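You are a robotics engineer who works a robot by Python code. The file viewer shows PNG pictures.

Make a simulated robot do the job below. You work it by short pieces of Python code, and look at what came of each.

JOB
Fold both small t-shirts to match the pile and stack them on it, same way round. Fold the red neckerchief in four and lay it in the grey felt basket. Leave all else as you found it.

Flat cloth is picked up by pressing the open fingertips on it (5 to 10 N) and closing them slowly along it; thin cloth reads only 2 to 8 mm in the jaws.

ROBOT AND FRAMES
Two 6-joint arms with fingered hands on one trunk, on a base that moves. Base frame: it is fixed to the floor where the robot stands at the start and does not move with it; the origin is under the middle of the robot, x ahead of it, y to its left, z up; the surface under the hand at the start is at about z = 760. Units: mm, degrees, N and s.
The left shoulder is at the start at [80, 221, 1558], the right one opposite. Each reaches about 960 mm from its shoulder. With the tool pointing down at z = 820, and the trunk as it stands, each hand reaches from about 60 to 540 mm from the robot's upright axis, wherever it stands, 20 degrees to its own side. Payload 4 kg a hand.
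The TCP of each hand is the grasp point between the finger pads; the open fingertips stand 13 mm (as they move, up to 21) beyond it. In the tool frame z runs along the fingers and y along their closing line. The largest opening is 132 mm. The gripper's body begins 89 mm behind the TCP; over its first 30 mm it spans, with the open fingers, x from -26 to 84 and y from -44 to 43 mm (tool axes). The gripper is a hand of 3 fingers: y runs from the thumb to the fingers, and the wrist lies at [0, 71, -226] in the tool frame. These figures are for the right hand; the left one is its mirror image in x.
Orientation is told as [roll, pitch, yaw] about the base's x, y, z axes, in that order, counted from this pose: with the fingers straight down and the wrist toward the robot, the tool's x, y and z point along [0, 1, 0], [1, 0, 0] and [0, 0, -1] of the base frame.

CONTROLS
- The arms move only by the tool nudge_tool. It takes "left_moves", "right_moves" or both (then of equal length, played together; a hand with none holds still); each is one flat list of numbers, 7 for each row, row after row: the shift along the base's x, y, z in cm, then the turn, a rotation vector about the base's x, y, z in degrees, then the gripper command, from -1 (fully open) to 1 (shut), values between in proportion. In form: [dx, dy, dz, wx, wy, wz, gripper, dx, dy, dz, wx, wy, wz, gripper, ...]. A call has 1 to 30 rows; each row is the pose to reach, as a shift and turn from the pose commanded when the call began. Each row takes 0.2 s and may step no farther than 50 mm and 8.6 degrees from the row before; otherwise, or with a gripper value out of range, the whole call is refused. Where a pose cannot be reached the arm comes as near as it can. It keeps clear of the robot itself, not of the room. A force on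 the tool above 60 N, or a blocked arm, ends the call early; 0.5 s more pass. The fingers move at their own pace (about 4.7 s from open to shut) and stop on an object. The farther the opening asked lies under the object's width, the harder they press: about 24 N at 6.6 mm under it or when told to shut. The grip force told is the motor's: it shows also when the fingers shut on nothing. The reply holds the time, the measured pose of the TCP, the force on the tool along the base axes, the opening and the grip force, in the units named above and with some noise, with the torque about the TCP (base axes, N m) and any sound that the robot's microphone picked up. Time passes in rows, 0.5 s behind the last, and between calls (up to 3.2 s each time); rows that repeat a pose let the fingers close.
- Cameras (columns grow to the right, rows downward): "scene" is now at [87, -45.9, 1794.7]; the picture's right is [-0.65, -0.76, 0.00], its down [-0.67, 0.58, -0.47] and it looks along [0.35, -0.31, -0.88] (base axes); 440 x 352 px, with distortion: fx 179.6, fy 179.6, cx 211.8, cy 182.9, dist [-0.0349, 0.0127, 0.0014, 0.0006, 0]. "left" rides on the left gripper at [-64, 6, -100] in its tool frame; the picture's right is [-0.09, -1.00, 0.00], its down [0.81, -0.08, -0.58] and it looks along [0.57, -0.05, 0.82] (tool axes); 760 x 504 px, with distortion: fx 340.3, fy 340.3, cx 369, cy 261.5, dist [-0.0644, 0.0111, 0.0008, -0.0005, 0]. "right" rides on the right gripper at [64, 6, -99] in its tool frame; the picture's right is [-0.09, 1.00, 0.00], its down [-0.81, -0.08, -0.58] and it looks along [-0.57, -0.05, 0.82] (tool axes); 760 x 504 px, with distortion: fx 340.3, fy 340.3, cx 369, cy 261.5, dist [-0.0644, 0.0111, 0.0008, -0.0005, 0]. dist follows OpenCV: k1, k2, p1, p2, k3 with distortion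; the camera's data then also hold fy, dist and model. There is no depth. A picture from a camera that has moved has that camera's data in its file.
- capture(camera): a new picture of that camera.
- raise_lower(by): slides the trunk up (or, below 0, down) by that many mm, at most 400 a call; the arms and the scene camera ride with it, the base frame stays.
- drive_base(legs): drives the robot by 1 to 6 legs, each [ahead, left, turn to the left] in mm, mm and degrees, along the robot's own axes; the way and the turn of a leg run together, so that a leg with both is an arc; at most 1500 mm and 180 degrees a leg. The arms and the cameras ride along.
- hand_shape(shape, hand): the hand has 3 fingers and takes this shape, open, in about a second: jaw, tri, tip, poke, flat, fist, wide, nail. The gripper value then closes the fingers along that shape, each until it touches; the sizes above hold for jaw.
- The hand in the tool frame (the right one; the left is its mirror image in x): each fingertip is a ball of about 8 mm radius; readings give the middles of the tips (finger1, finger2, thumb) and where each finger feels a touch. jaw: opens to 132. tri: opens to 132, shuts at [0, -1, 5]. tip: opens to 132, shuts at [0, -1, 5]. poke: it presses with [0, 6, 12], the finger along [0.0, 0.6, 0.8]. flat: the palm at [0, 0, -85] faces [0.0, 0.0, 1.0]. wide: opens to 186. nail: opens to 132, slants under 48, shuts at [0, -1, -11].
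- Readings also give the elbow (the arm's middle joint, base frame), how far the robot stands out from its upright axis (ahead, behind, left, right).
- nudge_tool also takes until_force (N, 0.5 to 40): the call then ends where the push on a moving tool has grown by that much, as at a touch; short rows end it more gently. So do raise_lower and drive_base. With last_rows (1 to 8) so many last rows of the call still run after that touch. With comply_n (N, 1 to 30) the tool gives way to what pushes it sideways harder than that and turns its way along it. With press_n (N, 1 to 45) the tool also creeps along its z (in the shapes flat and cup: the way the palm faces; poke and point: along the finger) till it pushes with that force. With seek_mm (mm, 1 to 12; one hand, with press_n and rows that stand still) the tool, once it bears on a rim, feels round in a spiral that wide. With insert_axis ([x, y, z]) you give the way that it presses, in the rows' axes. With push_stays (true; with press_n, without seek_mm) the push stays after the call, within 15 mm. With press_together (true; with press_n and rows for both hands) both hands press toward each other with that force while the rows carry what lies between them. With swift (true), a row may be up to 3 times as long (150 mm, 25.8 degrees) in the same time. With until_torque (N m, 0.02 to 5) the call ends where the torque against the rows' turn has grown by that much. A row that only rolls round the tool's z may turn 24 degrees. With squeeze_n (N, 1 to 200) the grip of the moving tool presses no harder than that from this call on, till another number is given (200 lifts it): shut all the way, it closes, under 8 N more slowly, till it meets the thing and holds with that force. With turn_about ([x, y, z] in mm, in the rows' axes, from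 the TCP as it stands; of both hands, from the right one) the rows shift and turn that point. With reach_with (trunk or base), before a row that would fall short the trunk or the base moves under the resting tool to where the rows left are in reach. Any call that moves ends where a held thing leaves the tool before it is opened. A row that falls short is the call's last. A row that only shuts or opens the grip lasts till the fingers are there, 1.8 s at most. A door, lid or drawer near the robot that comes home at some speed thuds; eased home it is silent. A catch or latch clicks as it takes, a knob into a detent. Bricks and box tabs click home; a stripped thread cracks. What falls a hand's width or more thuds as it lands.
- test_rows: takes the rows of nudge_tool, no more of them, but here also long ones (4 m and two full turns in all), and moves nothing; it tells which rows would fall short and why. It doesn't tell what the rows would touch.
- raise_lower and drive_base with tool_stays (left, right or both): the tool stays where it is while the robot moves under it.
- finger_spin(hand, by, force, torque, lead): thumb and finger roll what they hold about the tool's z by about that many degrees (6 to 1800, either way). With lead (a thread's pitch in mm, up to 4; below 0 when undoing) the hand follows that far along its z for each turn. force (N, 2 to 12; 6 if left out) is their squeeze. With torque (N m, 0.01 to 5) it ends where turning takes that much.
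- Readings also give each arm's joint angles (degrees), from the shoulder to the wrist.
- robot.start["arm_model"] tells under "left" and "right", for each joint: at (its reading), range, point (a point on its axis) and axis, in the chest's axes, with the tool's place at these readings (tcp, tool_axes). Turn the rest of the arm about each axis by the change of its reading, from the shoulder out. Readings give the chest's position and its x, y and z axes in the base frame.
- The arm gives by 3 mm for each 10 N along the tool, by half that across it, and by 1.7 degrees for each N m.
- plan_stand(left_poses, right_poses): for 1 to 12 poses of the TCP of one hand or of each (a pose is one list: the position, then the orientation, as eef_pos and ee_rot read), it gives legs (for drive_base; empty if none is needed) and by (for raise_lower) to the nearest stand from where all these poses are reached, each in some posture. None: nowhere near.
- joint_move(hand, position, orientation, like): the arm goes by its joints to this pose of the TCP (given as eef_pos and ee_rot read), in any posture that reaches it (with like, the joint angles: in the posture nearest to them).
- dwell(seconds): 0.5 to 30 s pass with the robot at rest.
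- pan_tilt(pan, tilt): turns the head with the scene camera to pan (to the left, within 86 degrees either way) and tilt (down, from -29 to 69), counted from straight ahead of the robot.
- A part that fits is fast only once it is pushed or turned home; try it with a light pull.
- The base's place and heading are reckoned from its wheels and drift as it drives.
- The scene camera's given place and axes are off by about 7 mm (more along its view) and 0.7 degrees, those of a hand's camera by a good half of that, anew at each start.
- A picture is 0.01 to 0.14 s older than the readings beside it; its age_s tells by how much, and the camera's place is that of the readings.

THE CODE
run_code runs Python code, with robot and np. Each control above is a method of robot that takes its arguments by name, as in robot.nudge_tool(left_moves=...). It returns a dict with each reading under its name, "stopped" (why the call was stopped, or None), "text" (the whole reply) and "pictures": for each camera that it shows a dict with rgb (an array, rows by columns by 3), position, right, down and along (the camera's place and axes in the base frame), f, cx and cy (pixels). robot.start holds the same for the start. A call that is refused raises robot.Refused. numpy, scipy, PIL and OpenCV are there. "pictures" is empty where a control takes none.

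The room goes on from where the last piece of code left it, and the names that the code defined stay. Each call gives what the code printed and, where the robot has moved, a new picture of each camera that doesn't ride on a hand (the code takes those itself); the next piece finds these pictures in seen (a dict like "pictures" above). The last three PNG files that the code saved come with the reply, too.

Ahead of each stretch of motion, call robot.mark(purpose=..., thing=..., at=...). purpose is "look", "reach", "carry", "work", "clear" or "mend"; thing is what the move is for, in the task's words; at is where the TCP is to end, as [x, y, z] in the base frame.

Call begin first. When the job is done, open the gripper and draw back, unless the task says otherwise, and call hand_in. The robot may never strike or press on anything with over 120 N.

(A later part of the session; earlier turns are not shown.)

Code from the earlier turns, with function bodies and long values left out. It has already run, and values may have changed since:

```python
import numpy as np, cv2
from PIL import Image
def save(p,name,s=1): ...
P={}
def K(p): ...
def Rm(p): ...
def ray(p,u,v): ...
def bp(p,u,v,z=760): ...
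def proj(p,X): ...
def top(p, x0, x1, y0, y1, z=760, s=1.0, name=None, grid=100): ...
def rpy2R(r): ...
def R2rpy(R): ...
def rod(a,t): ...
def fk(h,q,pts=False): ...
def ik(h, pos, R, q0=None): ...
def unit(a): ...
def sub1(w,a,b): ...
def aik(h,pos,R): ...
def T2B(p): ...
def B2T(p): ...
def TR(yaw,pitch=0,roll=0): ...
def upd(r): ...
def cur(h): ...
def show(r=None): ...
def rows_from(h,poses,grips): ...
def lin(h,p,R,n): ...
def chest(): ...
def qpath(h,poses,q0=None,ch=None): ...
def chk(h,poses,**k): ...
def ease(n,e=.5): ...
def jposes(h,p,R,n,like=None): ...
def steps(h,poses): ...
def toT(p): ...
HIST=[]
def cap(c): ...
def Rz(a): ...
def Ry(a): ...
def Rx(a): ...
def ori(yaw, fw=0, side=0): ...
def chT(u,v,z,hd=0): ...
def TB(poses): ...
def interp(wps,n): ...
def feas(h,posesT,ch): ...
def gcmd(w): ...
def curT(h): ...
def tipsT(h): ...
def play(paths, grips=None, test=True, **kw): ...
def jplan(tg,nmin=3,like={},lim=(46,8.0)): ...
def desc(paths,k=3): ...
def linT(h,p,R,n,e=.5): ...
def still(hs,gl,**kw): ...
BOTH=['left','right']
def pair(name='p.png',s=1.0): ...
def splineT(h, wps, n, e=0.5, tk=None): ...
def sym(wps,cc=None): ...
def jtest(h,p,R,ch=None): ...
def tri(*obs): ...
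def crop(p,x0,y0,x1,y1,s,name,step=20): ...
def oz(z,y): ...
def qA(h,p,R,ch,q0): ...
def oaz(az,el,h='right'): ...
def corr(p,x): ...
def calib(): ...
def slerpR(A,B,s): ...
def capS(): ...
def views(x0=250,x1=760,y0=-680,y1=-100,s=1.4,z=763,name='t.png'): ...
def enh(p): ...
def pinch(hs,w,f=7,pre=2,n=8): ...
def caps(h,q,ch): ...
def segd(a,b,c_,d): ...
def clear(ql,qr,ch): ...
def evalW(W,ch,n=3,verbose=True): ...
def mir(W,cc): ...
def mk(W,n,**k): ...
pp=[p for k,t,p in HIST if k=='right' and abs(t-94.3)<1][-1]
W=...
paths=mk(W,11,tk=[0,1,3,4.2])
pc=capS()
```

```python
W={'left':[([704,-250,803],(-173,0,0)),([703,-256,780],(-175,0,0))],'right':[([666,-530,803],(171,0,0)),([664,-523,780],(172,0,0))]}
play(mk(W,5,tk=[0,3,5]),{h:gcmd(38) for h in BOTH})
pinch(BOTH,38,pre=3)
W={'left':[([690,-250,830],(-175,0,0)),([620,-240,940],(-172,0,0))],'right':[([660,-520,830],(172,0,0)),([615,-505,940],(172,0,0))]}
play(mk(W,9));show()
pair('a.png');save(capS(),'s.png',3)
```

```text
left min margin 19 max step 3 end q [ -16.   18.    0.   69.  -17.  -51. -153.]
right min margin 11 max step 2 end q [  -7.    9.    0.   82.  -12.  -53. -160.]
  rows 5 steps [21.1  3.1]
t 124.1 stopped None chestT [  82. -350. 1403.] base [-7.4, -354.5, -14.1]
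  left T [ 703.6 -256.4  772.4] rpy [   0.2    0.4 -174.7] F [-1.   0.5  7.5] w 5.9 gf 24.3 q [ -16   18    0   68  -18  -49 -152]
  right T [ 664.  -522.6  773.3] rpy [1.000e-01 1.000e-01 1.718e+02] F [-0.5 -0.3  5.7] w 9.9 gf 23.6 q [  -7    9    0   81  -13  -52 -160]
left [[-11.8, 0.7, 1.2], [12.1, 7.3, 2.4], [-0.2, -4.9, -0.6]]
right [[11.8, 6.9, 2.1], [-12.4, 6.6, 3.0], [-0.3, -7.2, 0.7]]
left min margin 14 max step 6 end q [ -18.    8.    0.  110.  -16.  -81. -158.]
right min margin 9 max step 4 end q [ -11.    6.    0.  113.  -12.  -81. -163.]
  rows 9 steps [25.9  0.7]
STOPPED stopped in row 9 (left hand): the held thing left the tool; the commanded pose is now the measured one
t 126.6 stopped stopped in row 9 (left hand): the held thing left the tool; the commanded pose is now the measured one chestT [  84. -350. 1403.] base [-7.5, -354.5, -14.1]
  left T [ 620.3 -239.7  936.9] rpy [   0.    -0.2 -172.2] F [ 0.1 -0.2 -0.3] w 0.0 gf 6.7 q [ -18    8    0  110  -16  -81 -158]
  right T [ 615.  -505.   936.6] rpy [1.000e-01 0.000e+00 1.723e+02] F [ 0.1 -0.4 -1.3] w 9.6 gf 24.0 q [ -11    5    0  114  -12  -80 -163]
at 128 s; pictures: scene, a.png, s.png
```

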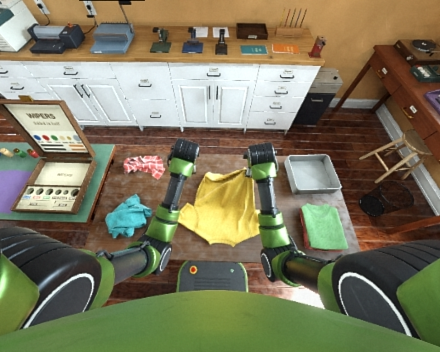

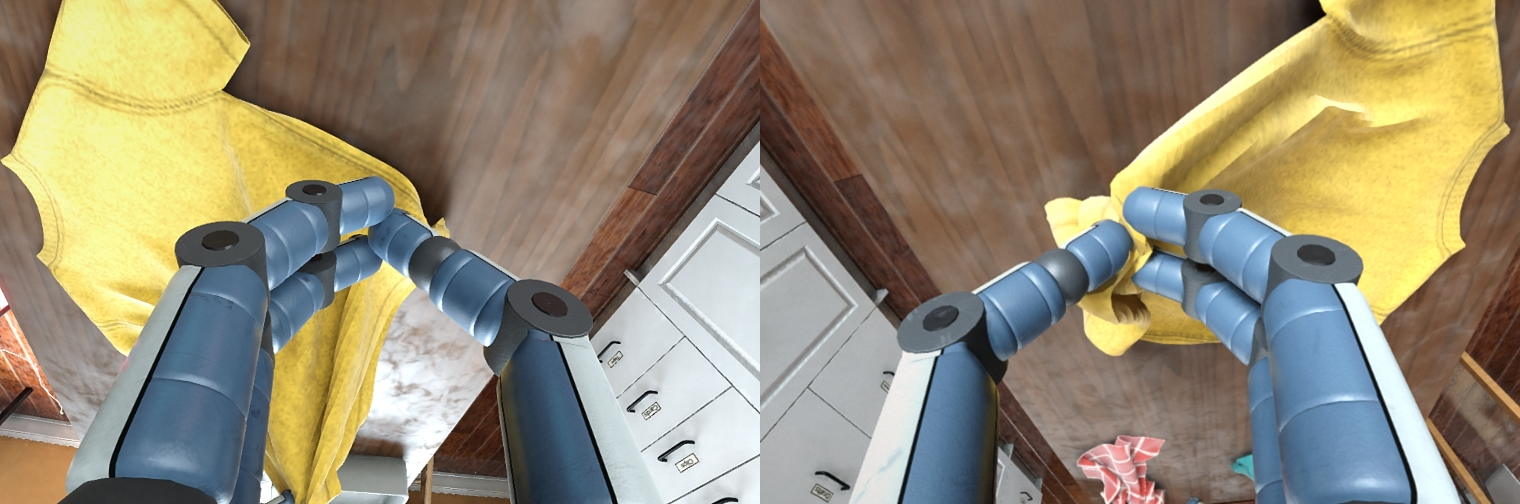

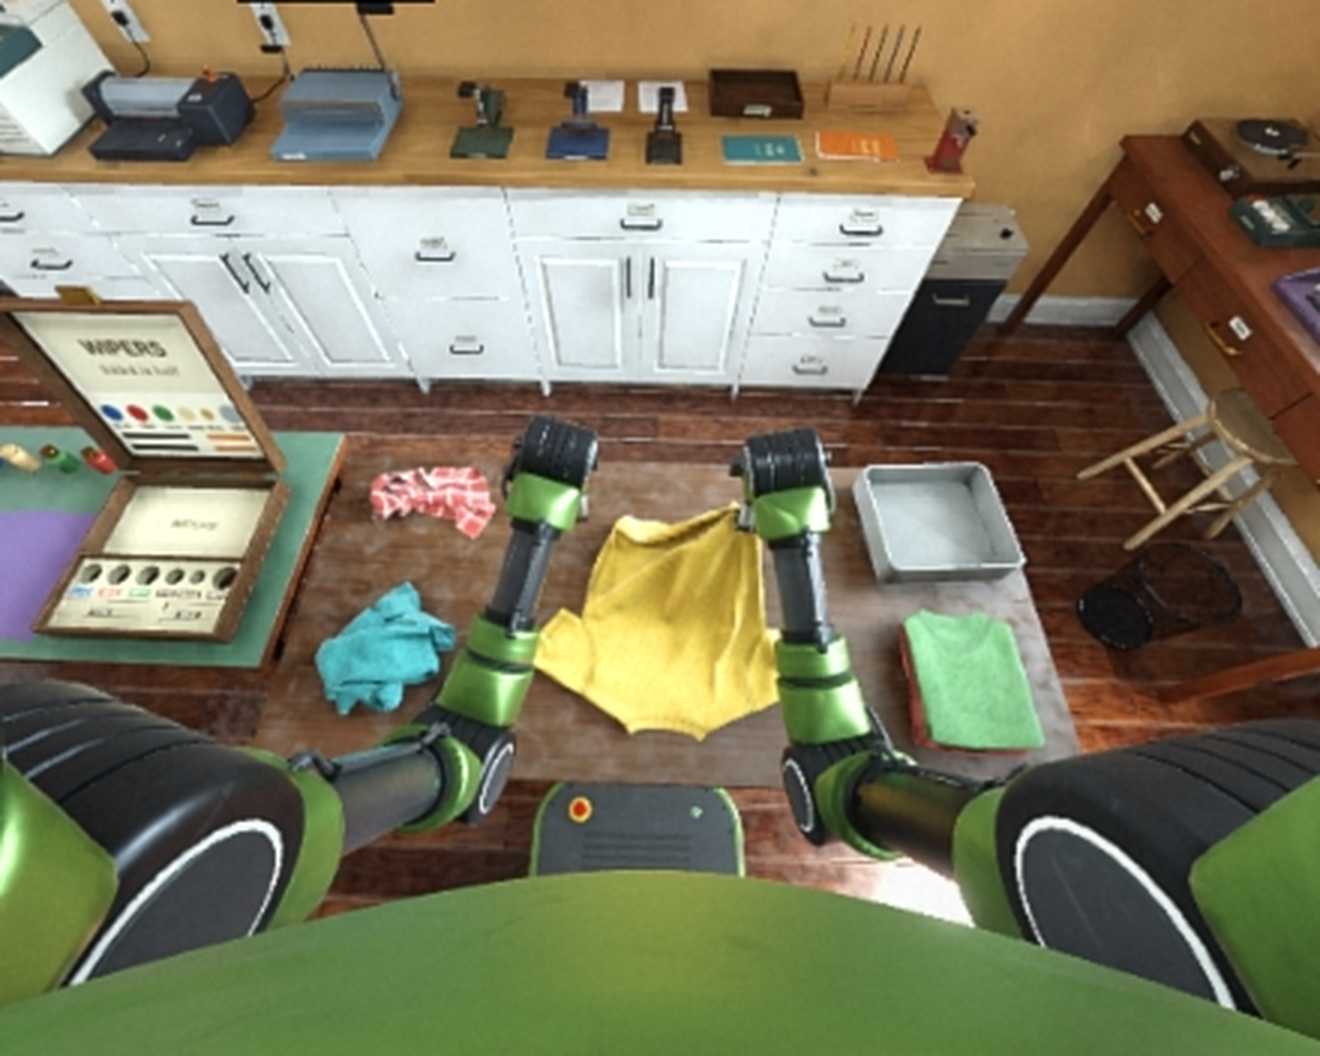

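```python
W={'left':[([680,-225,870],(-165,0,0))]}
play(mk(W,6),{'left':gcmd(70)});show()
pair('a.png');crop(enh(cap('left')),100,60,520,504,2,'l.png');pc=capS();top(pc,200,900,-800,50,s=1.5,name='s.png');
```

```text
left min margin 15 max step 4 end q [ -15.   14.    0.   90.  -20.  -69. -149.]
  rows 6 steps [18.5  1.5]
t 129.3 stopped None chestT [  84. -350. 1403.] base [-7.5, -354.5, -14.1]
  left T [ 679.9 -224.8  869.9] rpy [   0.     0.  -164.9] F [-0.2 -0.3  0.9] w 68.6 gf 0.0 q [ -15   13    0   91  -20  -70 -150]
  right T [ 614.7 -505.   936.6] rpy [1.000e-01 0.000e+00 1.723e+02] F [ 0.2 -0.4 -1. ] w 9.6 gf 23.8 q [ -11    5    0  114  -12  -80 -163]
at 129 s; pictures: scene, a.png, l.png, s.png
```

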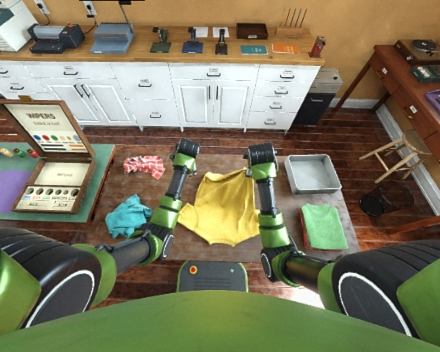

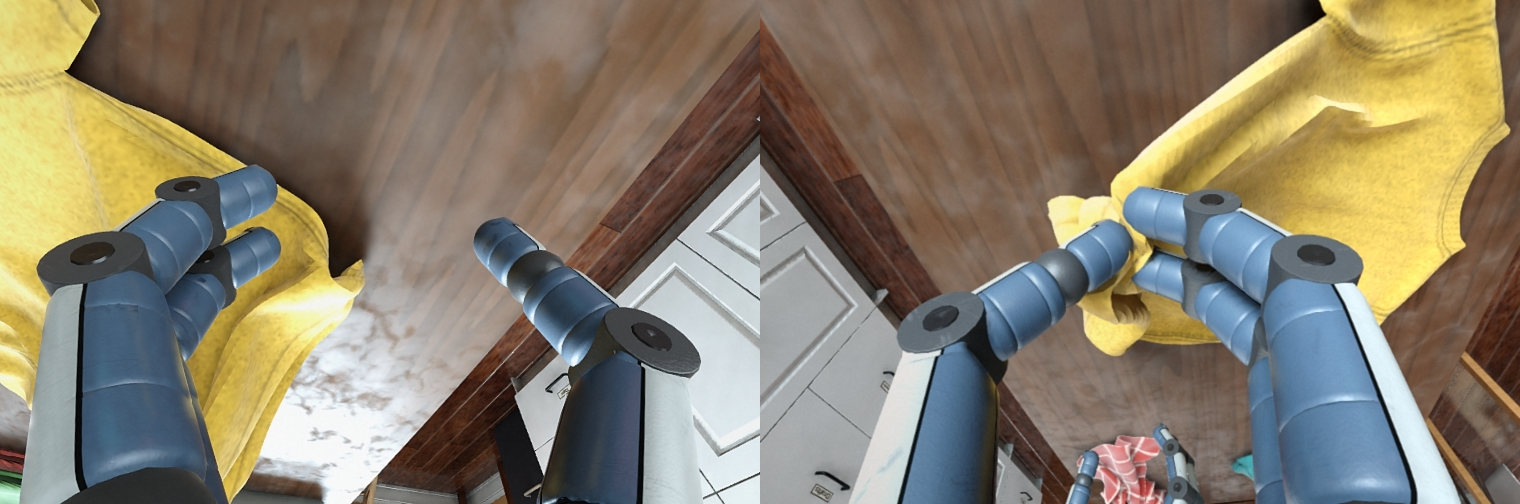

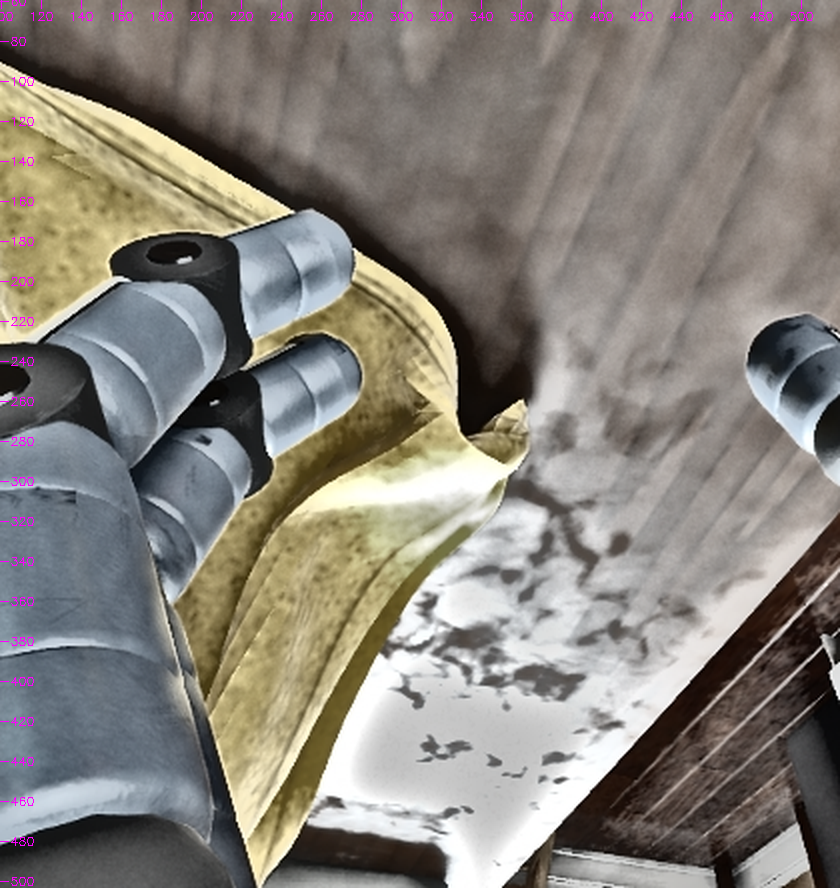

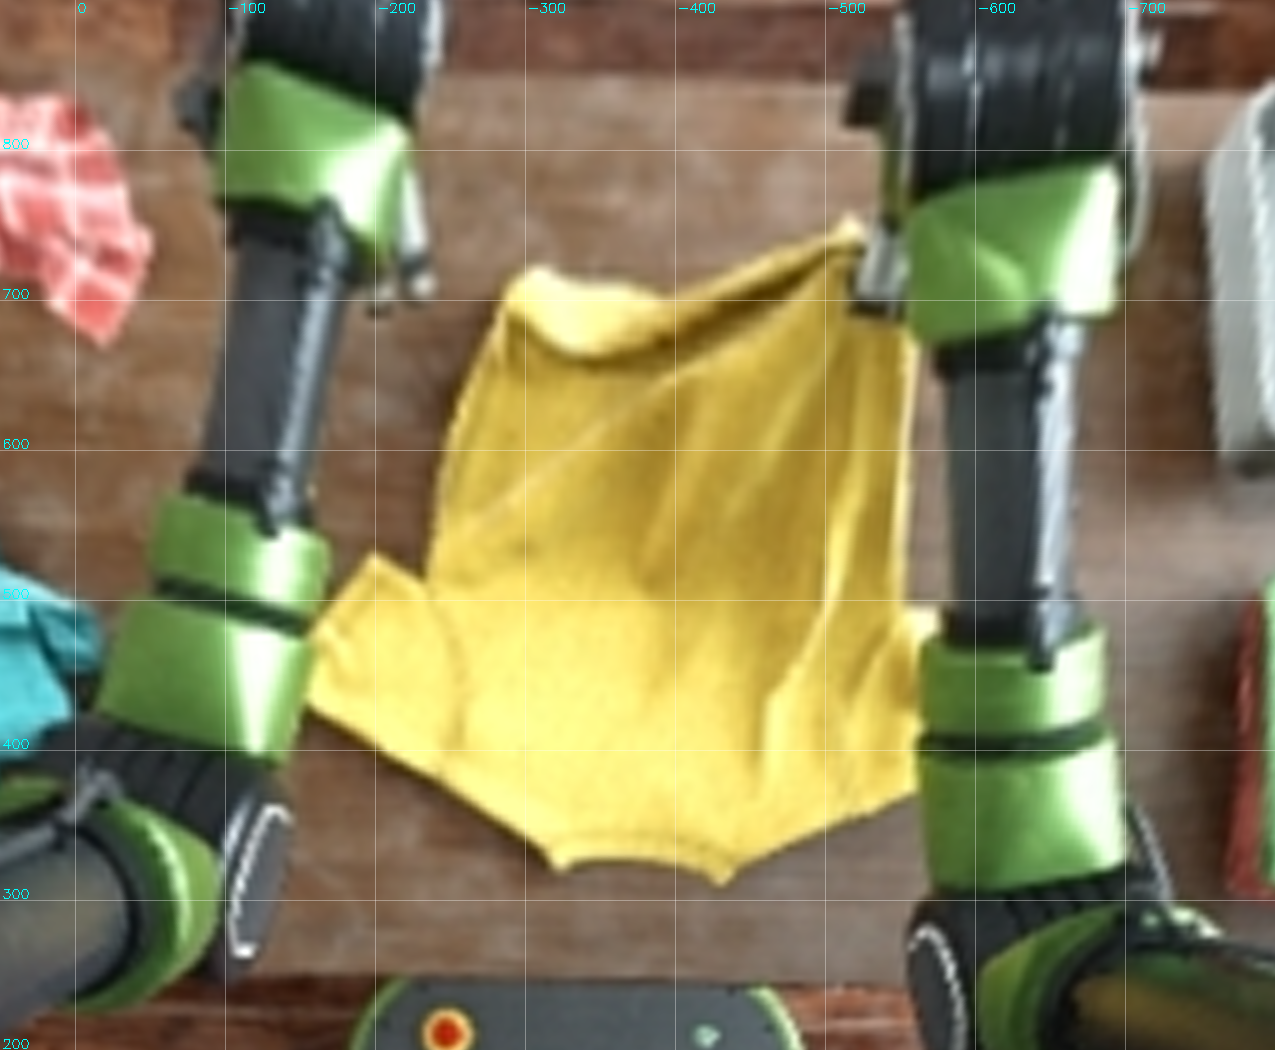

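```python
ls=[p for k,t,p in HIST if k=='left']; pA=[p for k,t,p in HIST if k=='left' and 126<t<128.5][-1]; pB=ls[-1]; pr=P['right']
a=crop(enh(pA),380,150,480,270,6,None,10);b=crop(enh(pB),280,210,380,330,6,None,10);d=crop(enh(pr),300,280,400,400,6,None,10)
Image.fromarray(np.hstack([a,b,d])).save('a.png');crop(pc,190,155,260,215,12,'s.png',5)
print(tri((pA,441,218),(pB,362,261)),tri((pB,362,261),(pr,356,354)))
```

```text
(array([ 704. , -306.3,  756.8]), [0.7, 0.7]) (array([ 689. , -282.3,  791. ]), [7.8, 7.8])
at 129 s; pictures: a.png, s.png
```

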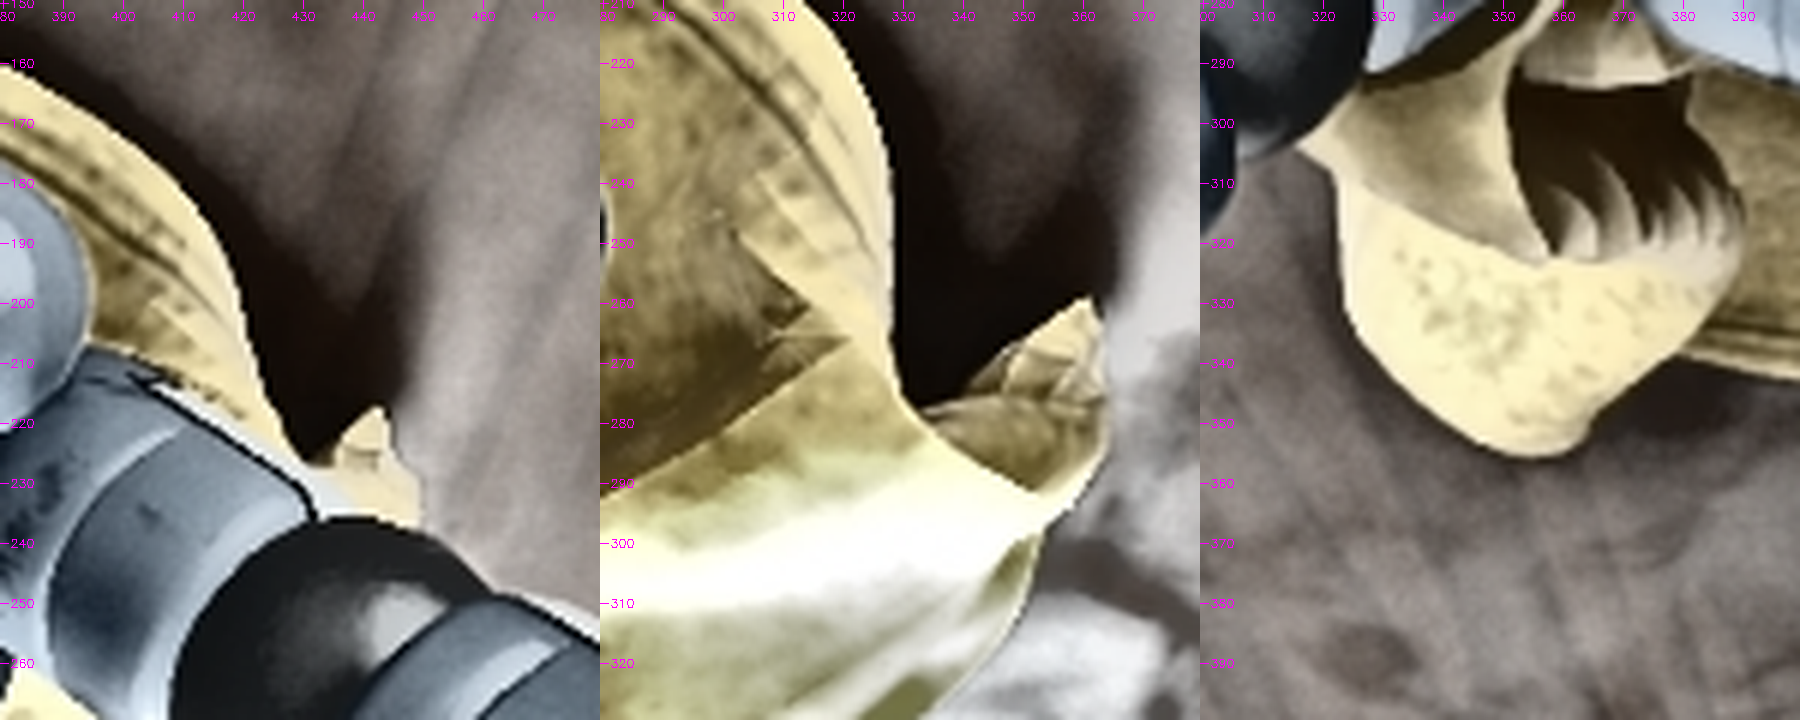

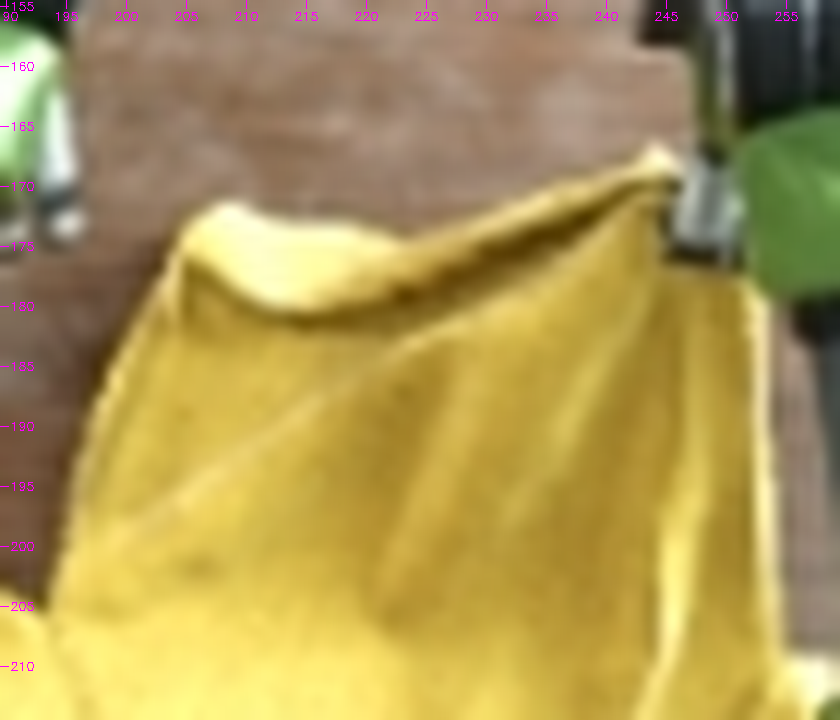

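```python
def tricurve(p1,uv,p2,poly,zr=(755,1000)):
    poly=np.array(poly,float); pts=np.vstack([np.linspace(a,b,30) for a,b in zip(poly[:-1],poly[1:])])
    X=np.array([bp(p1,uv[0],uv[1],z) for z in np.arange(*zr,1.)]); q=proj(p2,X)
    d=np.linalg.norm(q[:,None]-pts[None],axis=2).min(1); i=d.argmin(); return X[i].round(),round(d[i],1)
for uv in [(292,214),(300,221),(315,238),(324,252)]: print(uv,tricurve(pB,uv,pA,[(360,161),(380,172),(395,184),(410,195),(418,205),(423,216)],(755,860)))
for uv in [(280,186),(305,203),(320,222),(327,245)]: print(uv,tricurve(pB,uv,pA,[(350,147),(380,160),(398,170),(412,184),(419,198),(423,215)],(755,860)))
```

```text
(292, 214) (array([ 646., -274.,  778.]), np.float64(0.2))
(300, 221) (array([ 652., -277.,  779.]), np.float64(0.2))
(315, 238) (array([ 664., -280.,  787.]), np.float64(0.2))
(324, 252) (array([ 672., -287.,  789.]), np.float64(0.2))
(280, 186) (array([ 634., -262.,  770.]), np.float64(0.1))
(305, 203) (array([ 652., -268.,  770.]), np.float64(0.3))
(320, 222) (array([ 665., -275.,  775.]), np.float64(0.2))
(327, 245) (array([ 673., -285.,  783.]), np.float64(0.3))
at 129 s; pictures: none, as the robot has not moved
```

```python
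W={'left':[([672,-280,830],(-130,0,0)),([671,-292,800],(-122,0,0)),([671,-292,779],(-122,0,0))]}
play(mk(W,7,tk=[0,4,6,7.5]),{'left':gcmd(50)})
pair('b.png')
pinch(['left'],50,f=5,pre=2)
pair('a.png')
```

```text
left min margin 30 max step 9 end q [-26.  24.   0.  60. -40. -81. -91.]
  rows 10 steps [15.   7.6]
t 137.8 stopped None chestT [  83. -350. 1403.] base [-7.5, -354.5, -14.1]
  left T [ 670.6 -293.1  773.9] rpy [-1.00e-01  1.00e-01 -1.22e+02] F [-0.6 -0.7  4.6] w 6.3 gf 23.9 q [-26  24   0  60 -40 -81 -91]
  right T [ 614.7 -505.4  936.5] rpy [1.000e-01 0.000e+00 1.723e+02] F [ 0.5  0.4 -1.4] w 9.6 gf 24.1 q [ -11    5    0  114  -12  -80 -163]
left [[-11.8, 6.2, 2.7], [11.8, 8.0, 2.7], [-0.4, -4.4, 1.2]]
at 138 s; pictures: scene, b.png, a.png
```

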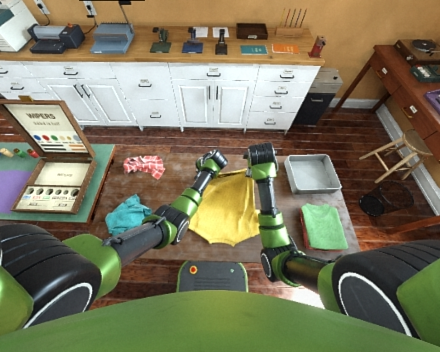

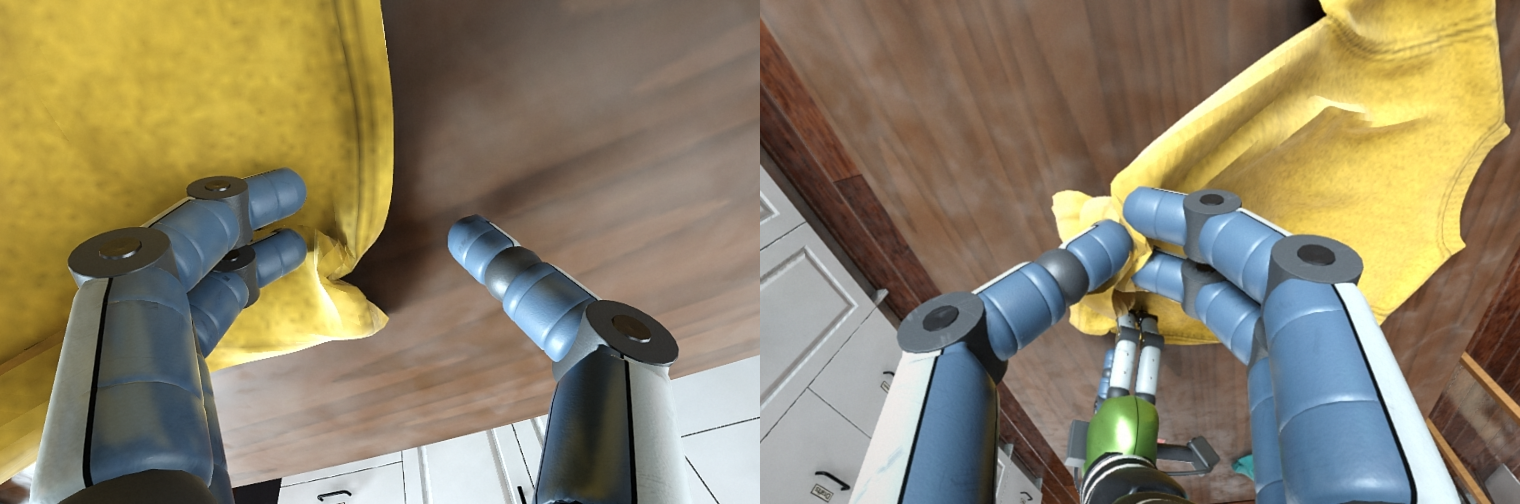

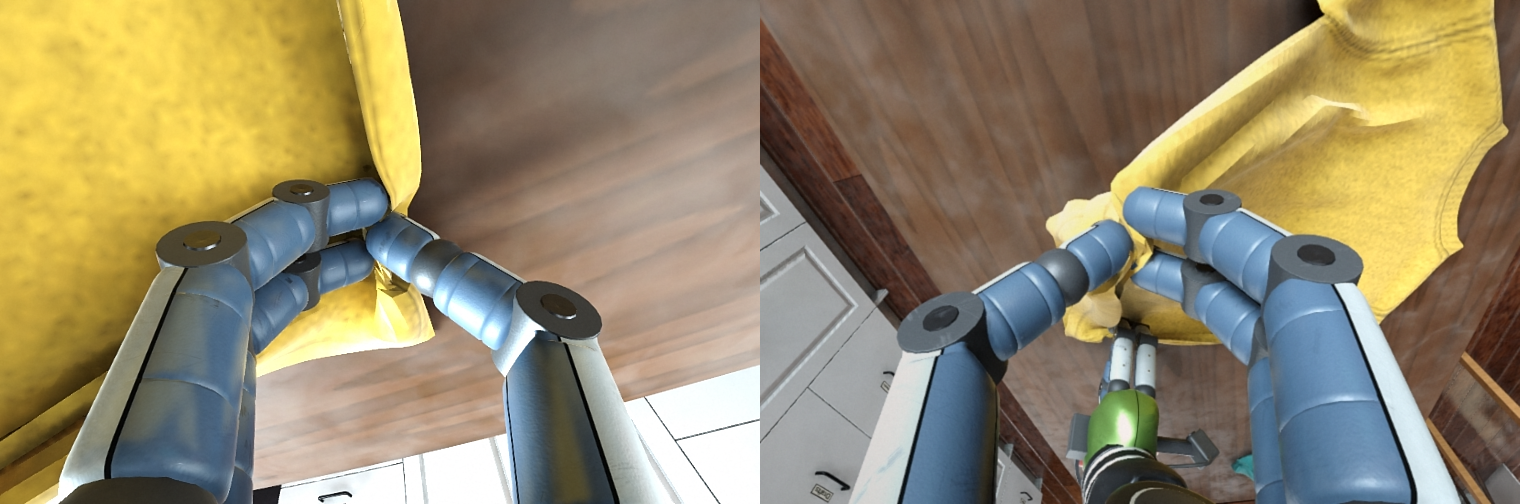

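```python
W={'left':[([671,-293,790],(-128,0,0)),([666,-291,806],(-160,0,0)),([664,-291,795],(-188,0,0)),([664,-291,782],(-190,0,0))]}
play(mk(W,10,tk=[0,2,5.5,9,10.5],e=.1),{'left':gcmd(48)})
pair('b.png')
```

```text
left min margin 4 max step 9 end q [ -19.   13.    0.   77.   -8.  -51. -168.]
  rows 15 steps [6.5 7.8]
at 141 s; pictures: scene, b.png
```

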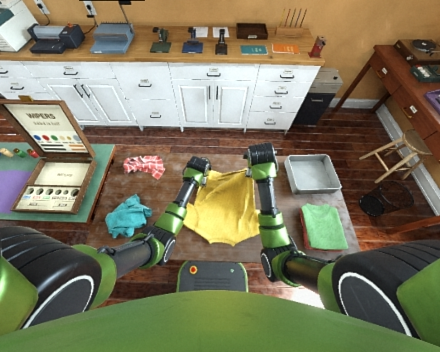

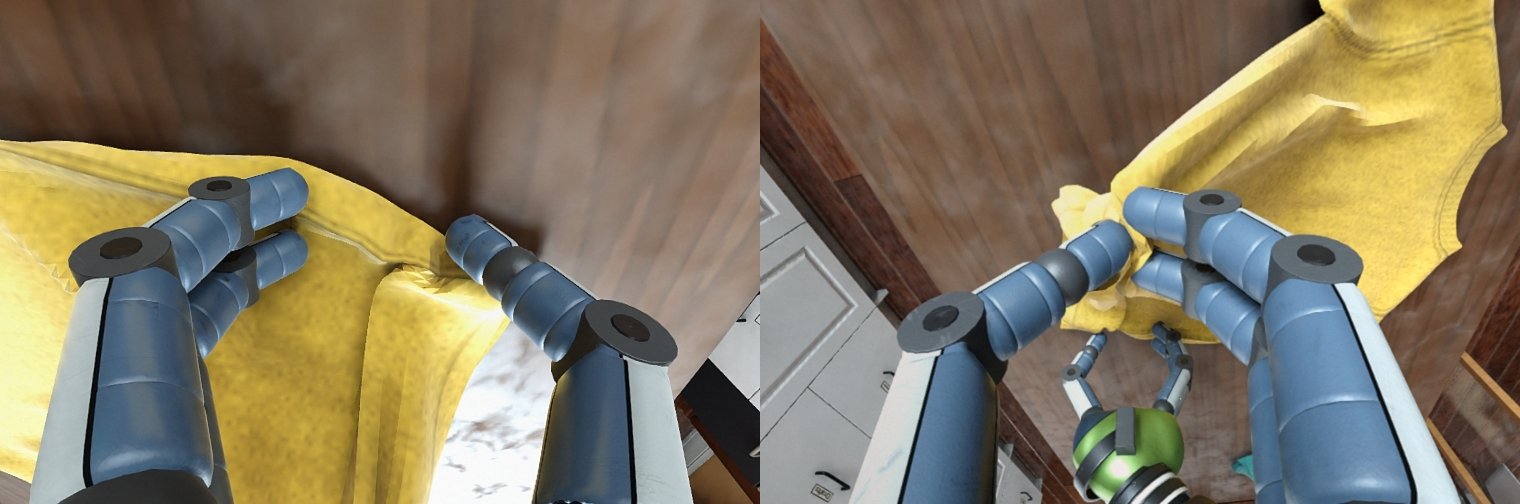

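```python
play({'left':linT('left',[660,-299,779],ori(-190),2,0)},test=False)
pinch(['left'],48,f=7,pre=2)
pair('a.png')
```

```text
t 147.1 stopped None chestT [  82. -350. 1403.] base [-7.5, -354.5, -14.1]
  left T [ 660.7 -299.   772.7] rpy [ -0.3   0.3 169.7] F [-1.3  0.1  6.7] w 7.6 gf 24.2 q [ -21   12    0   76   -9  -49 -167]
  right T [ 614.6 -505.2  936.8] rpy [1.000e-01 0.000e+00 1.723e+02] F [ 0.5 -0.2 -0.8] w 9.6 gf 24.1 q [ -11    5    0  114  -12  -80 -163]
left [[-11.8, 6.3, 2.9], [11.8, 5.1, 2.3], [0.5, -7.1, 0.9]]
at 148 s; pictures: scene, a.png
```

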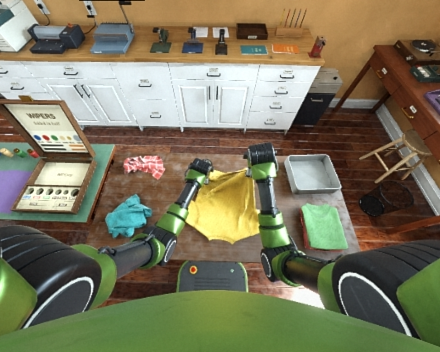

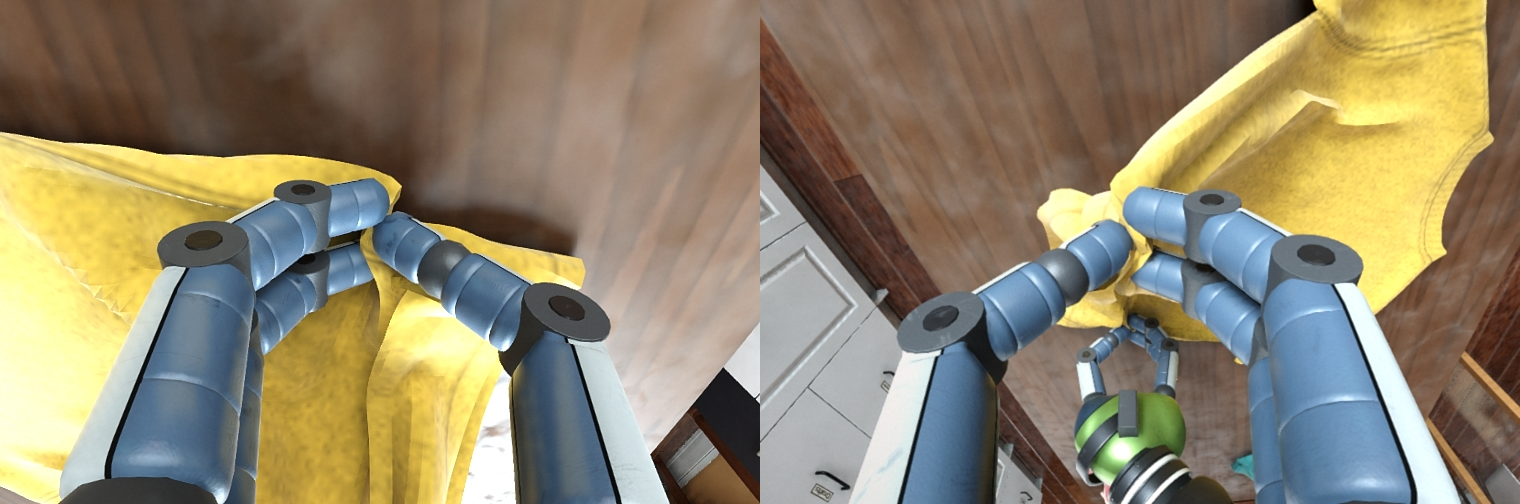

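```python
W={'left':[([655,-292,810],(-186,0,0)),([612,-252,915],(-172,0,0))],'right':[([615,-505,932],(172,0,0)),([618,-507,925],(172,0,0))]}
play(mk(W,9));show()
pair('a.png');save(capS(),'s.png',3)
```

```text
left min margin 6 max step 4 end q [ -19.    6.    0.  108.  -17.  -78. -155.]
right min margin 9 max step 1 end q [ -10.    5.    0.  111.  -12.  -78. -163.]
  rows 9 steps [21.8  2.5]
t 150.5 stopped None chestT [  83. -350. 1403.] base [-7.5, -354.5, -14.1]
  left T [ 611.6 -251.8  912. ] rpy [ 3.000e-01 -1.000e-01 -1.718e+02] F [ 0.2 -1.  -0.5] w 6.3 gf 24.0 q [ -19    6    0  108  -17  -78 -154]
  right T [ 618.2 -506.4  925.2] rpy [1.000e-01 0.000e+00 1.723e+02] F [-0.2 -0.1  0. ] w 9.6 gf 24.0 q [ -11    5    0  112  -12  -78 -163]
at 151 s; pictures: scene, a.png, s.png
```

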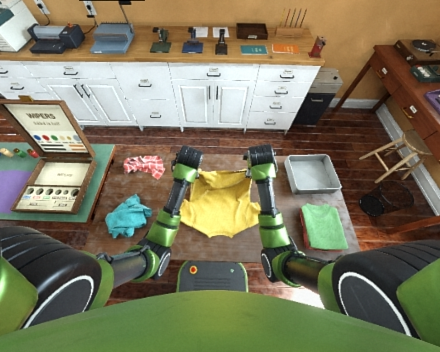

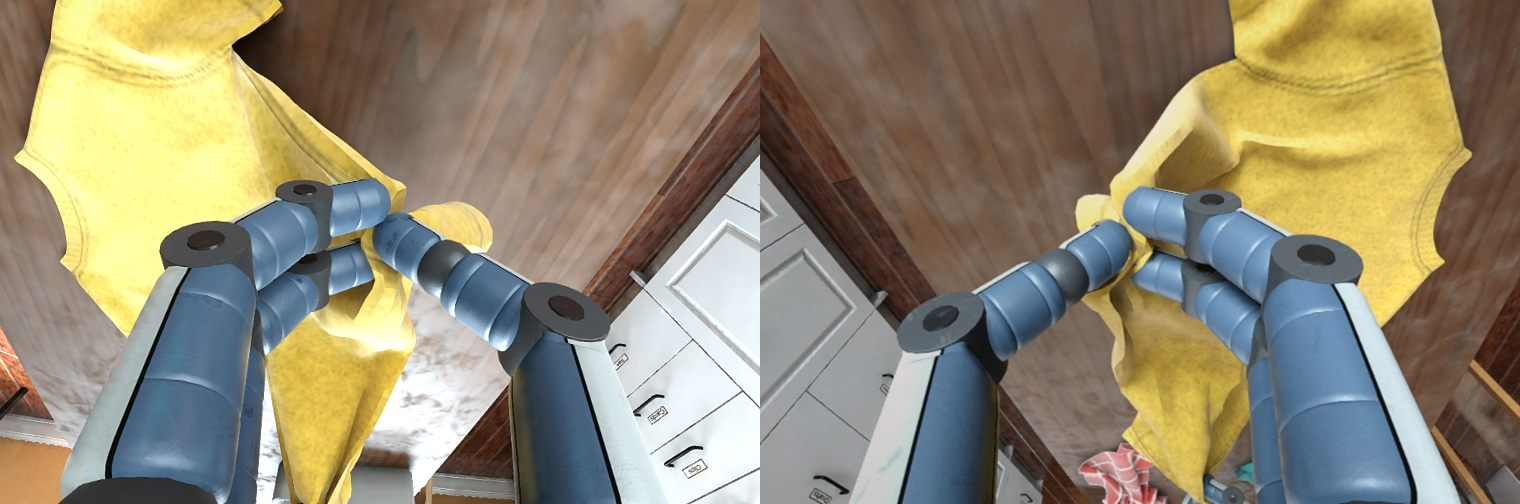

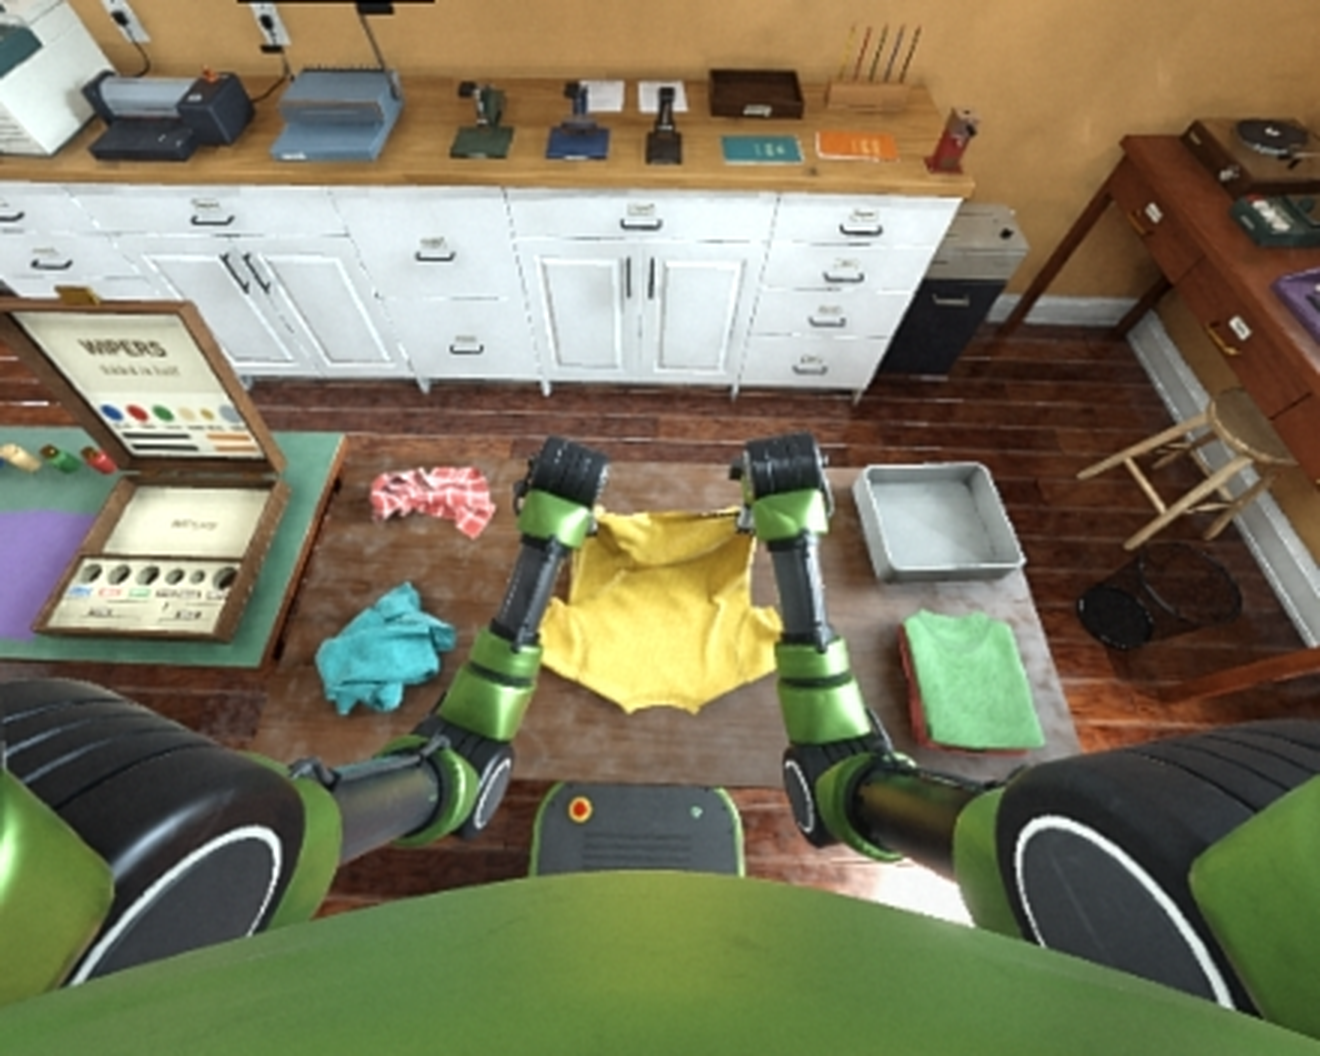

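```python
play({'left':linT('left',[622,-241,905],ori(-172),3),'right':linT('right',[634,-517,912],ori(172),3)},test=False);show()
pair('a.png');crop(enh(capS()),165,150,275,250,10,'s.png',10);
```

```text
t 151.9 stopped None chestT [  83. -350. 1403.] base [-7.5, -354.5, -14.1]
  left T [ 621.8 -240.9  905.4] rpy [-3.000e-01 -1.000e-01 -1.719e+02] F [-0.4 -0.6 -0.2] w 6.3 gf 24.4 q [ -18    6    0  106  -17  -76 -156]
  right T [ 634.  -517.2  911.8] rpy [ 1.000e-01 -1.000e-01  1.718e+02] F [-0.5  0.2 -0.1] w 9.6 gf 23.9 q [  -9    6    0  108  -11  -76 -164]
at 152 s; pictures: scene, a.png, s.png
```

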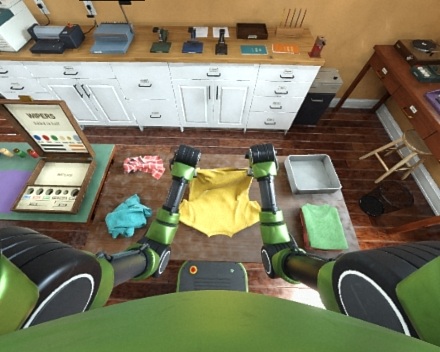

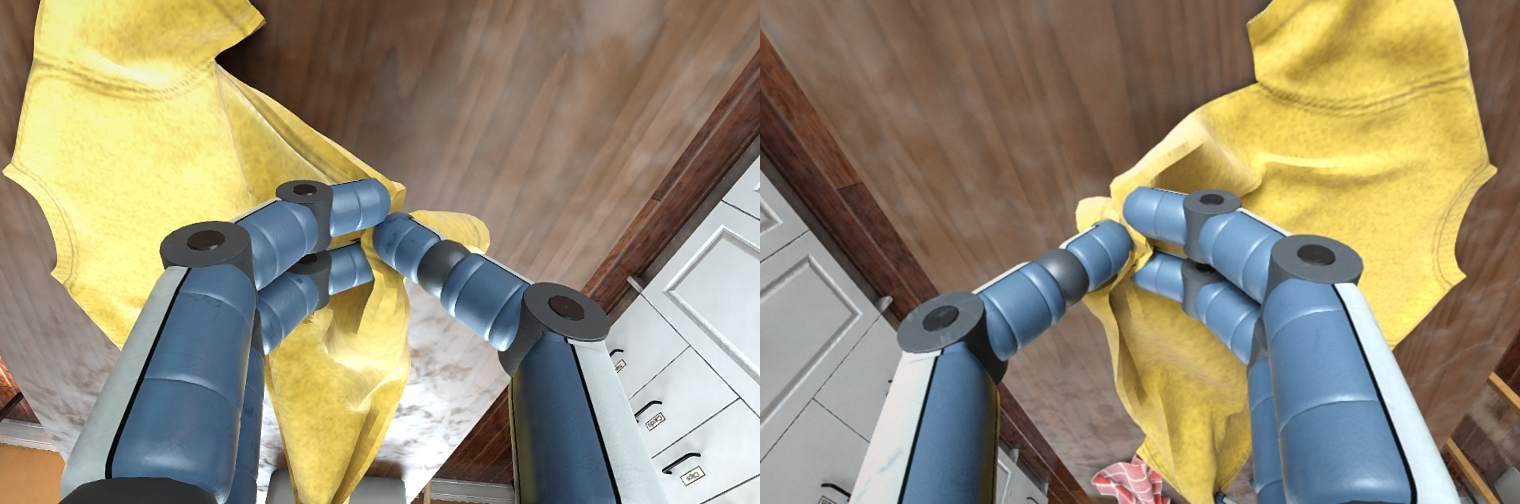

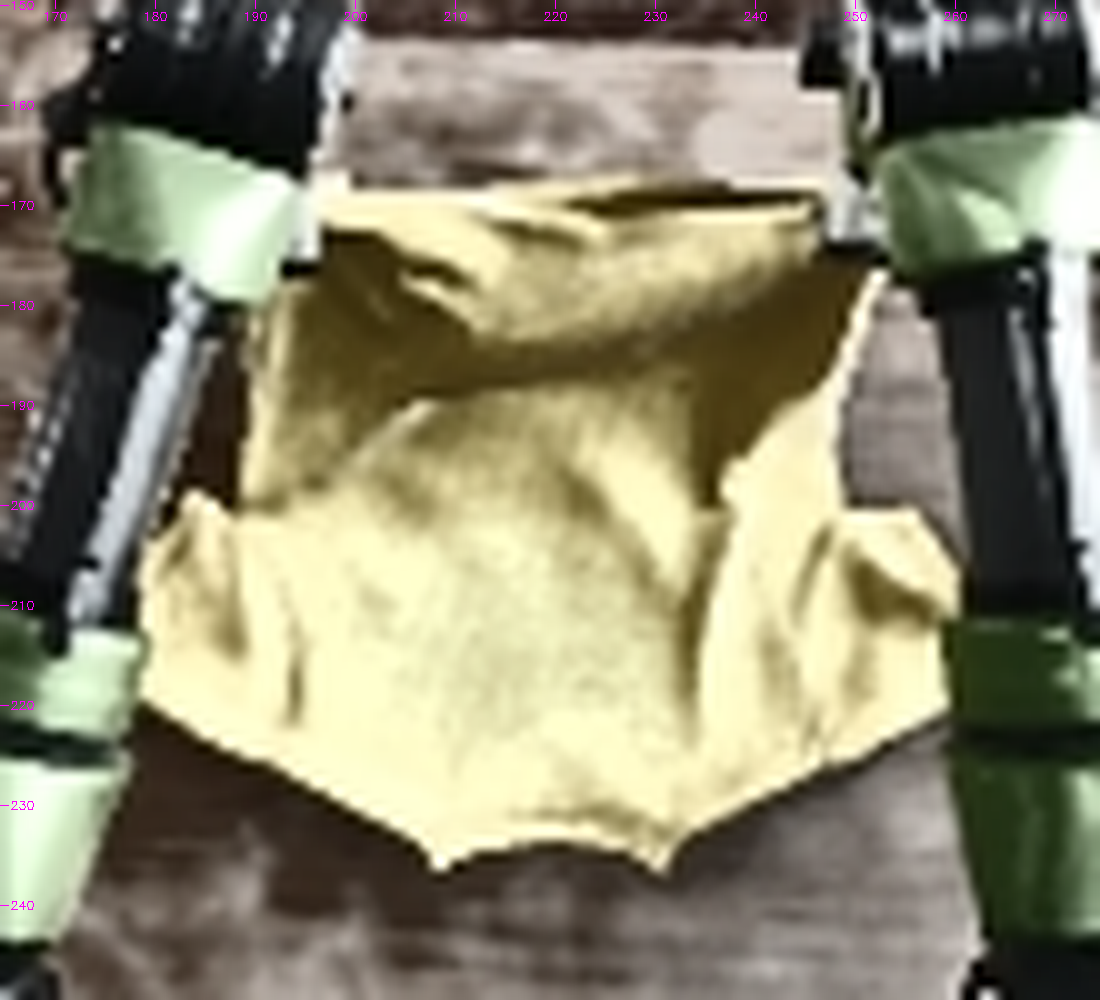

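```python
print(bp(P['scene'],208.5,236,762).round(),bp(P['scene'],230.5,236.5,762).round())
W={'left':[([690,-231,850],(-172,12,0)),([730,-229,818],(-172,24,0)),([728,-229,787],(-172,22,0))],
   'right':[([715,-525,856],(170,12,0)),([757,-527,818],(168,24,0)),([757,-527,787],(168,22,0))]}
play(mk(W,11,tk=[0,1.5,2.6,3.5]));show()
pair('a.png');top(capS(),200,900,-800,50,s=1.5,name='s.png');
```

```text
[ 357. -315.  762.] [ 356. -421.  762.]
left min margin 16 max step 8 end q [ -15.    9.    0.   75.  -38.  -30. -132.]
right min margin 8 max step 9 end q [  -7.   12.    0.   72.  -32.  -27. -138.]
  rows 11 steps [24.3  5.4]
t 155.0 stopped None chestT [  84. -350. 1403.] base [-7.5, -354.5, -14.1]
  left T [ 727.8 -228.8  786.5] rpy [   3.1   22.  -171.6] F [-0.4 -0.8 -1.1] w 6.3 gf 24.2 q [ -15    8    0   76  -38  -30 -132]
  right T [ 756.9 -526.9  787. ] rpy [ -5.   21.7 167. ] F [-1.2 -1.6 -0.1] w 9.6 gf 23.8 q [  -7   11    0   73  -32  -27 -138]
at 155 s; pictures: scene, a.png, s.png
```

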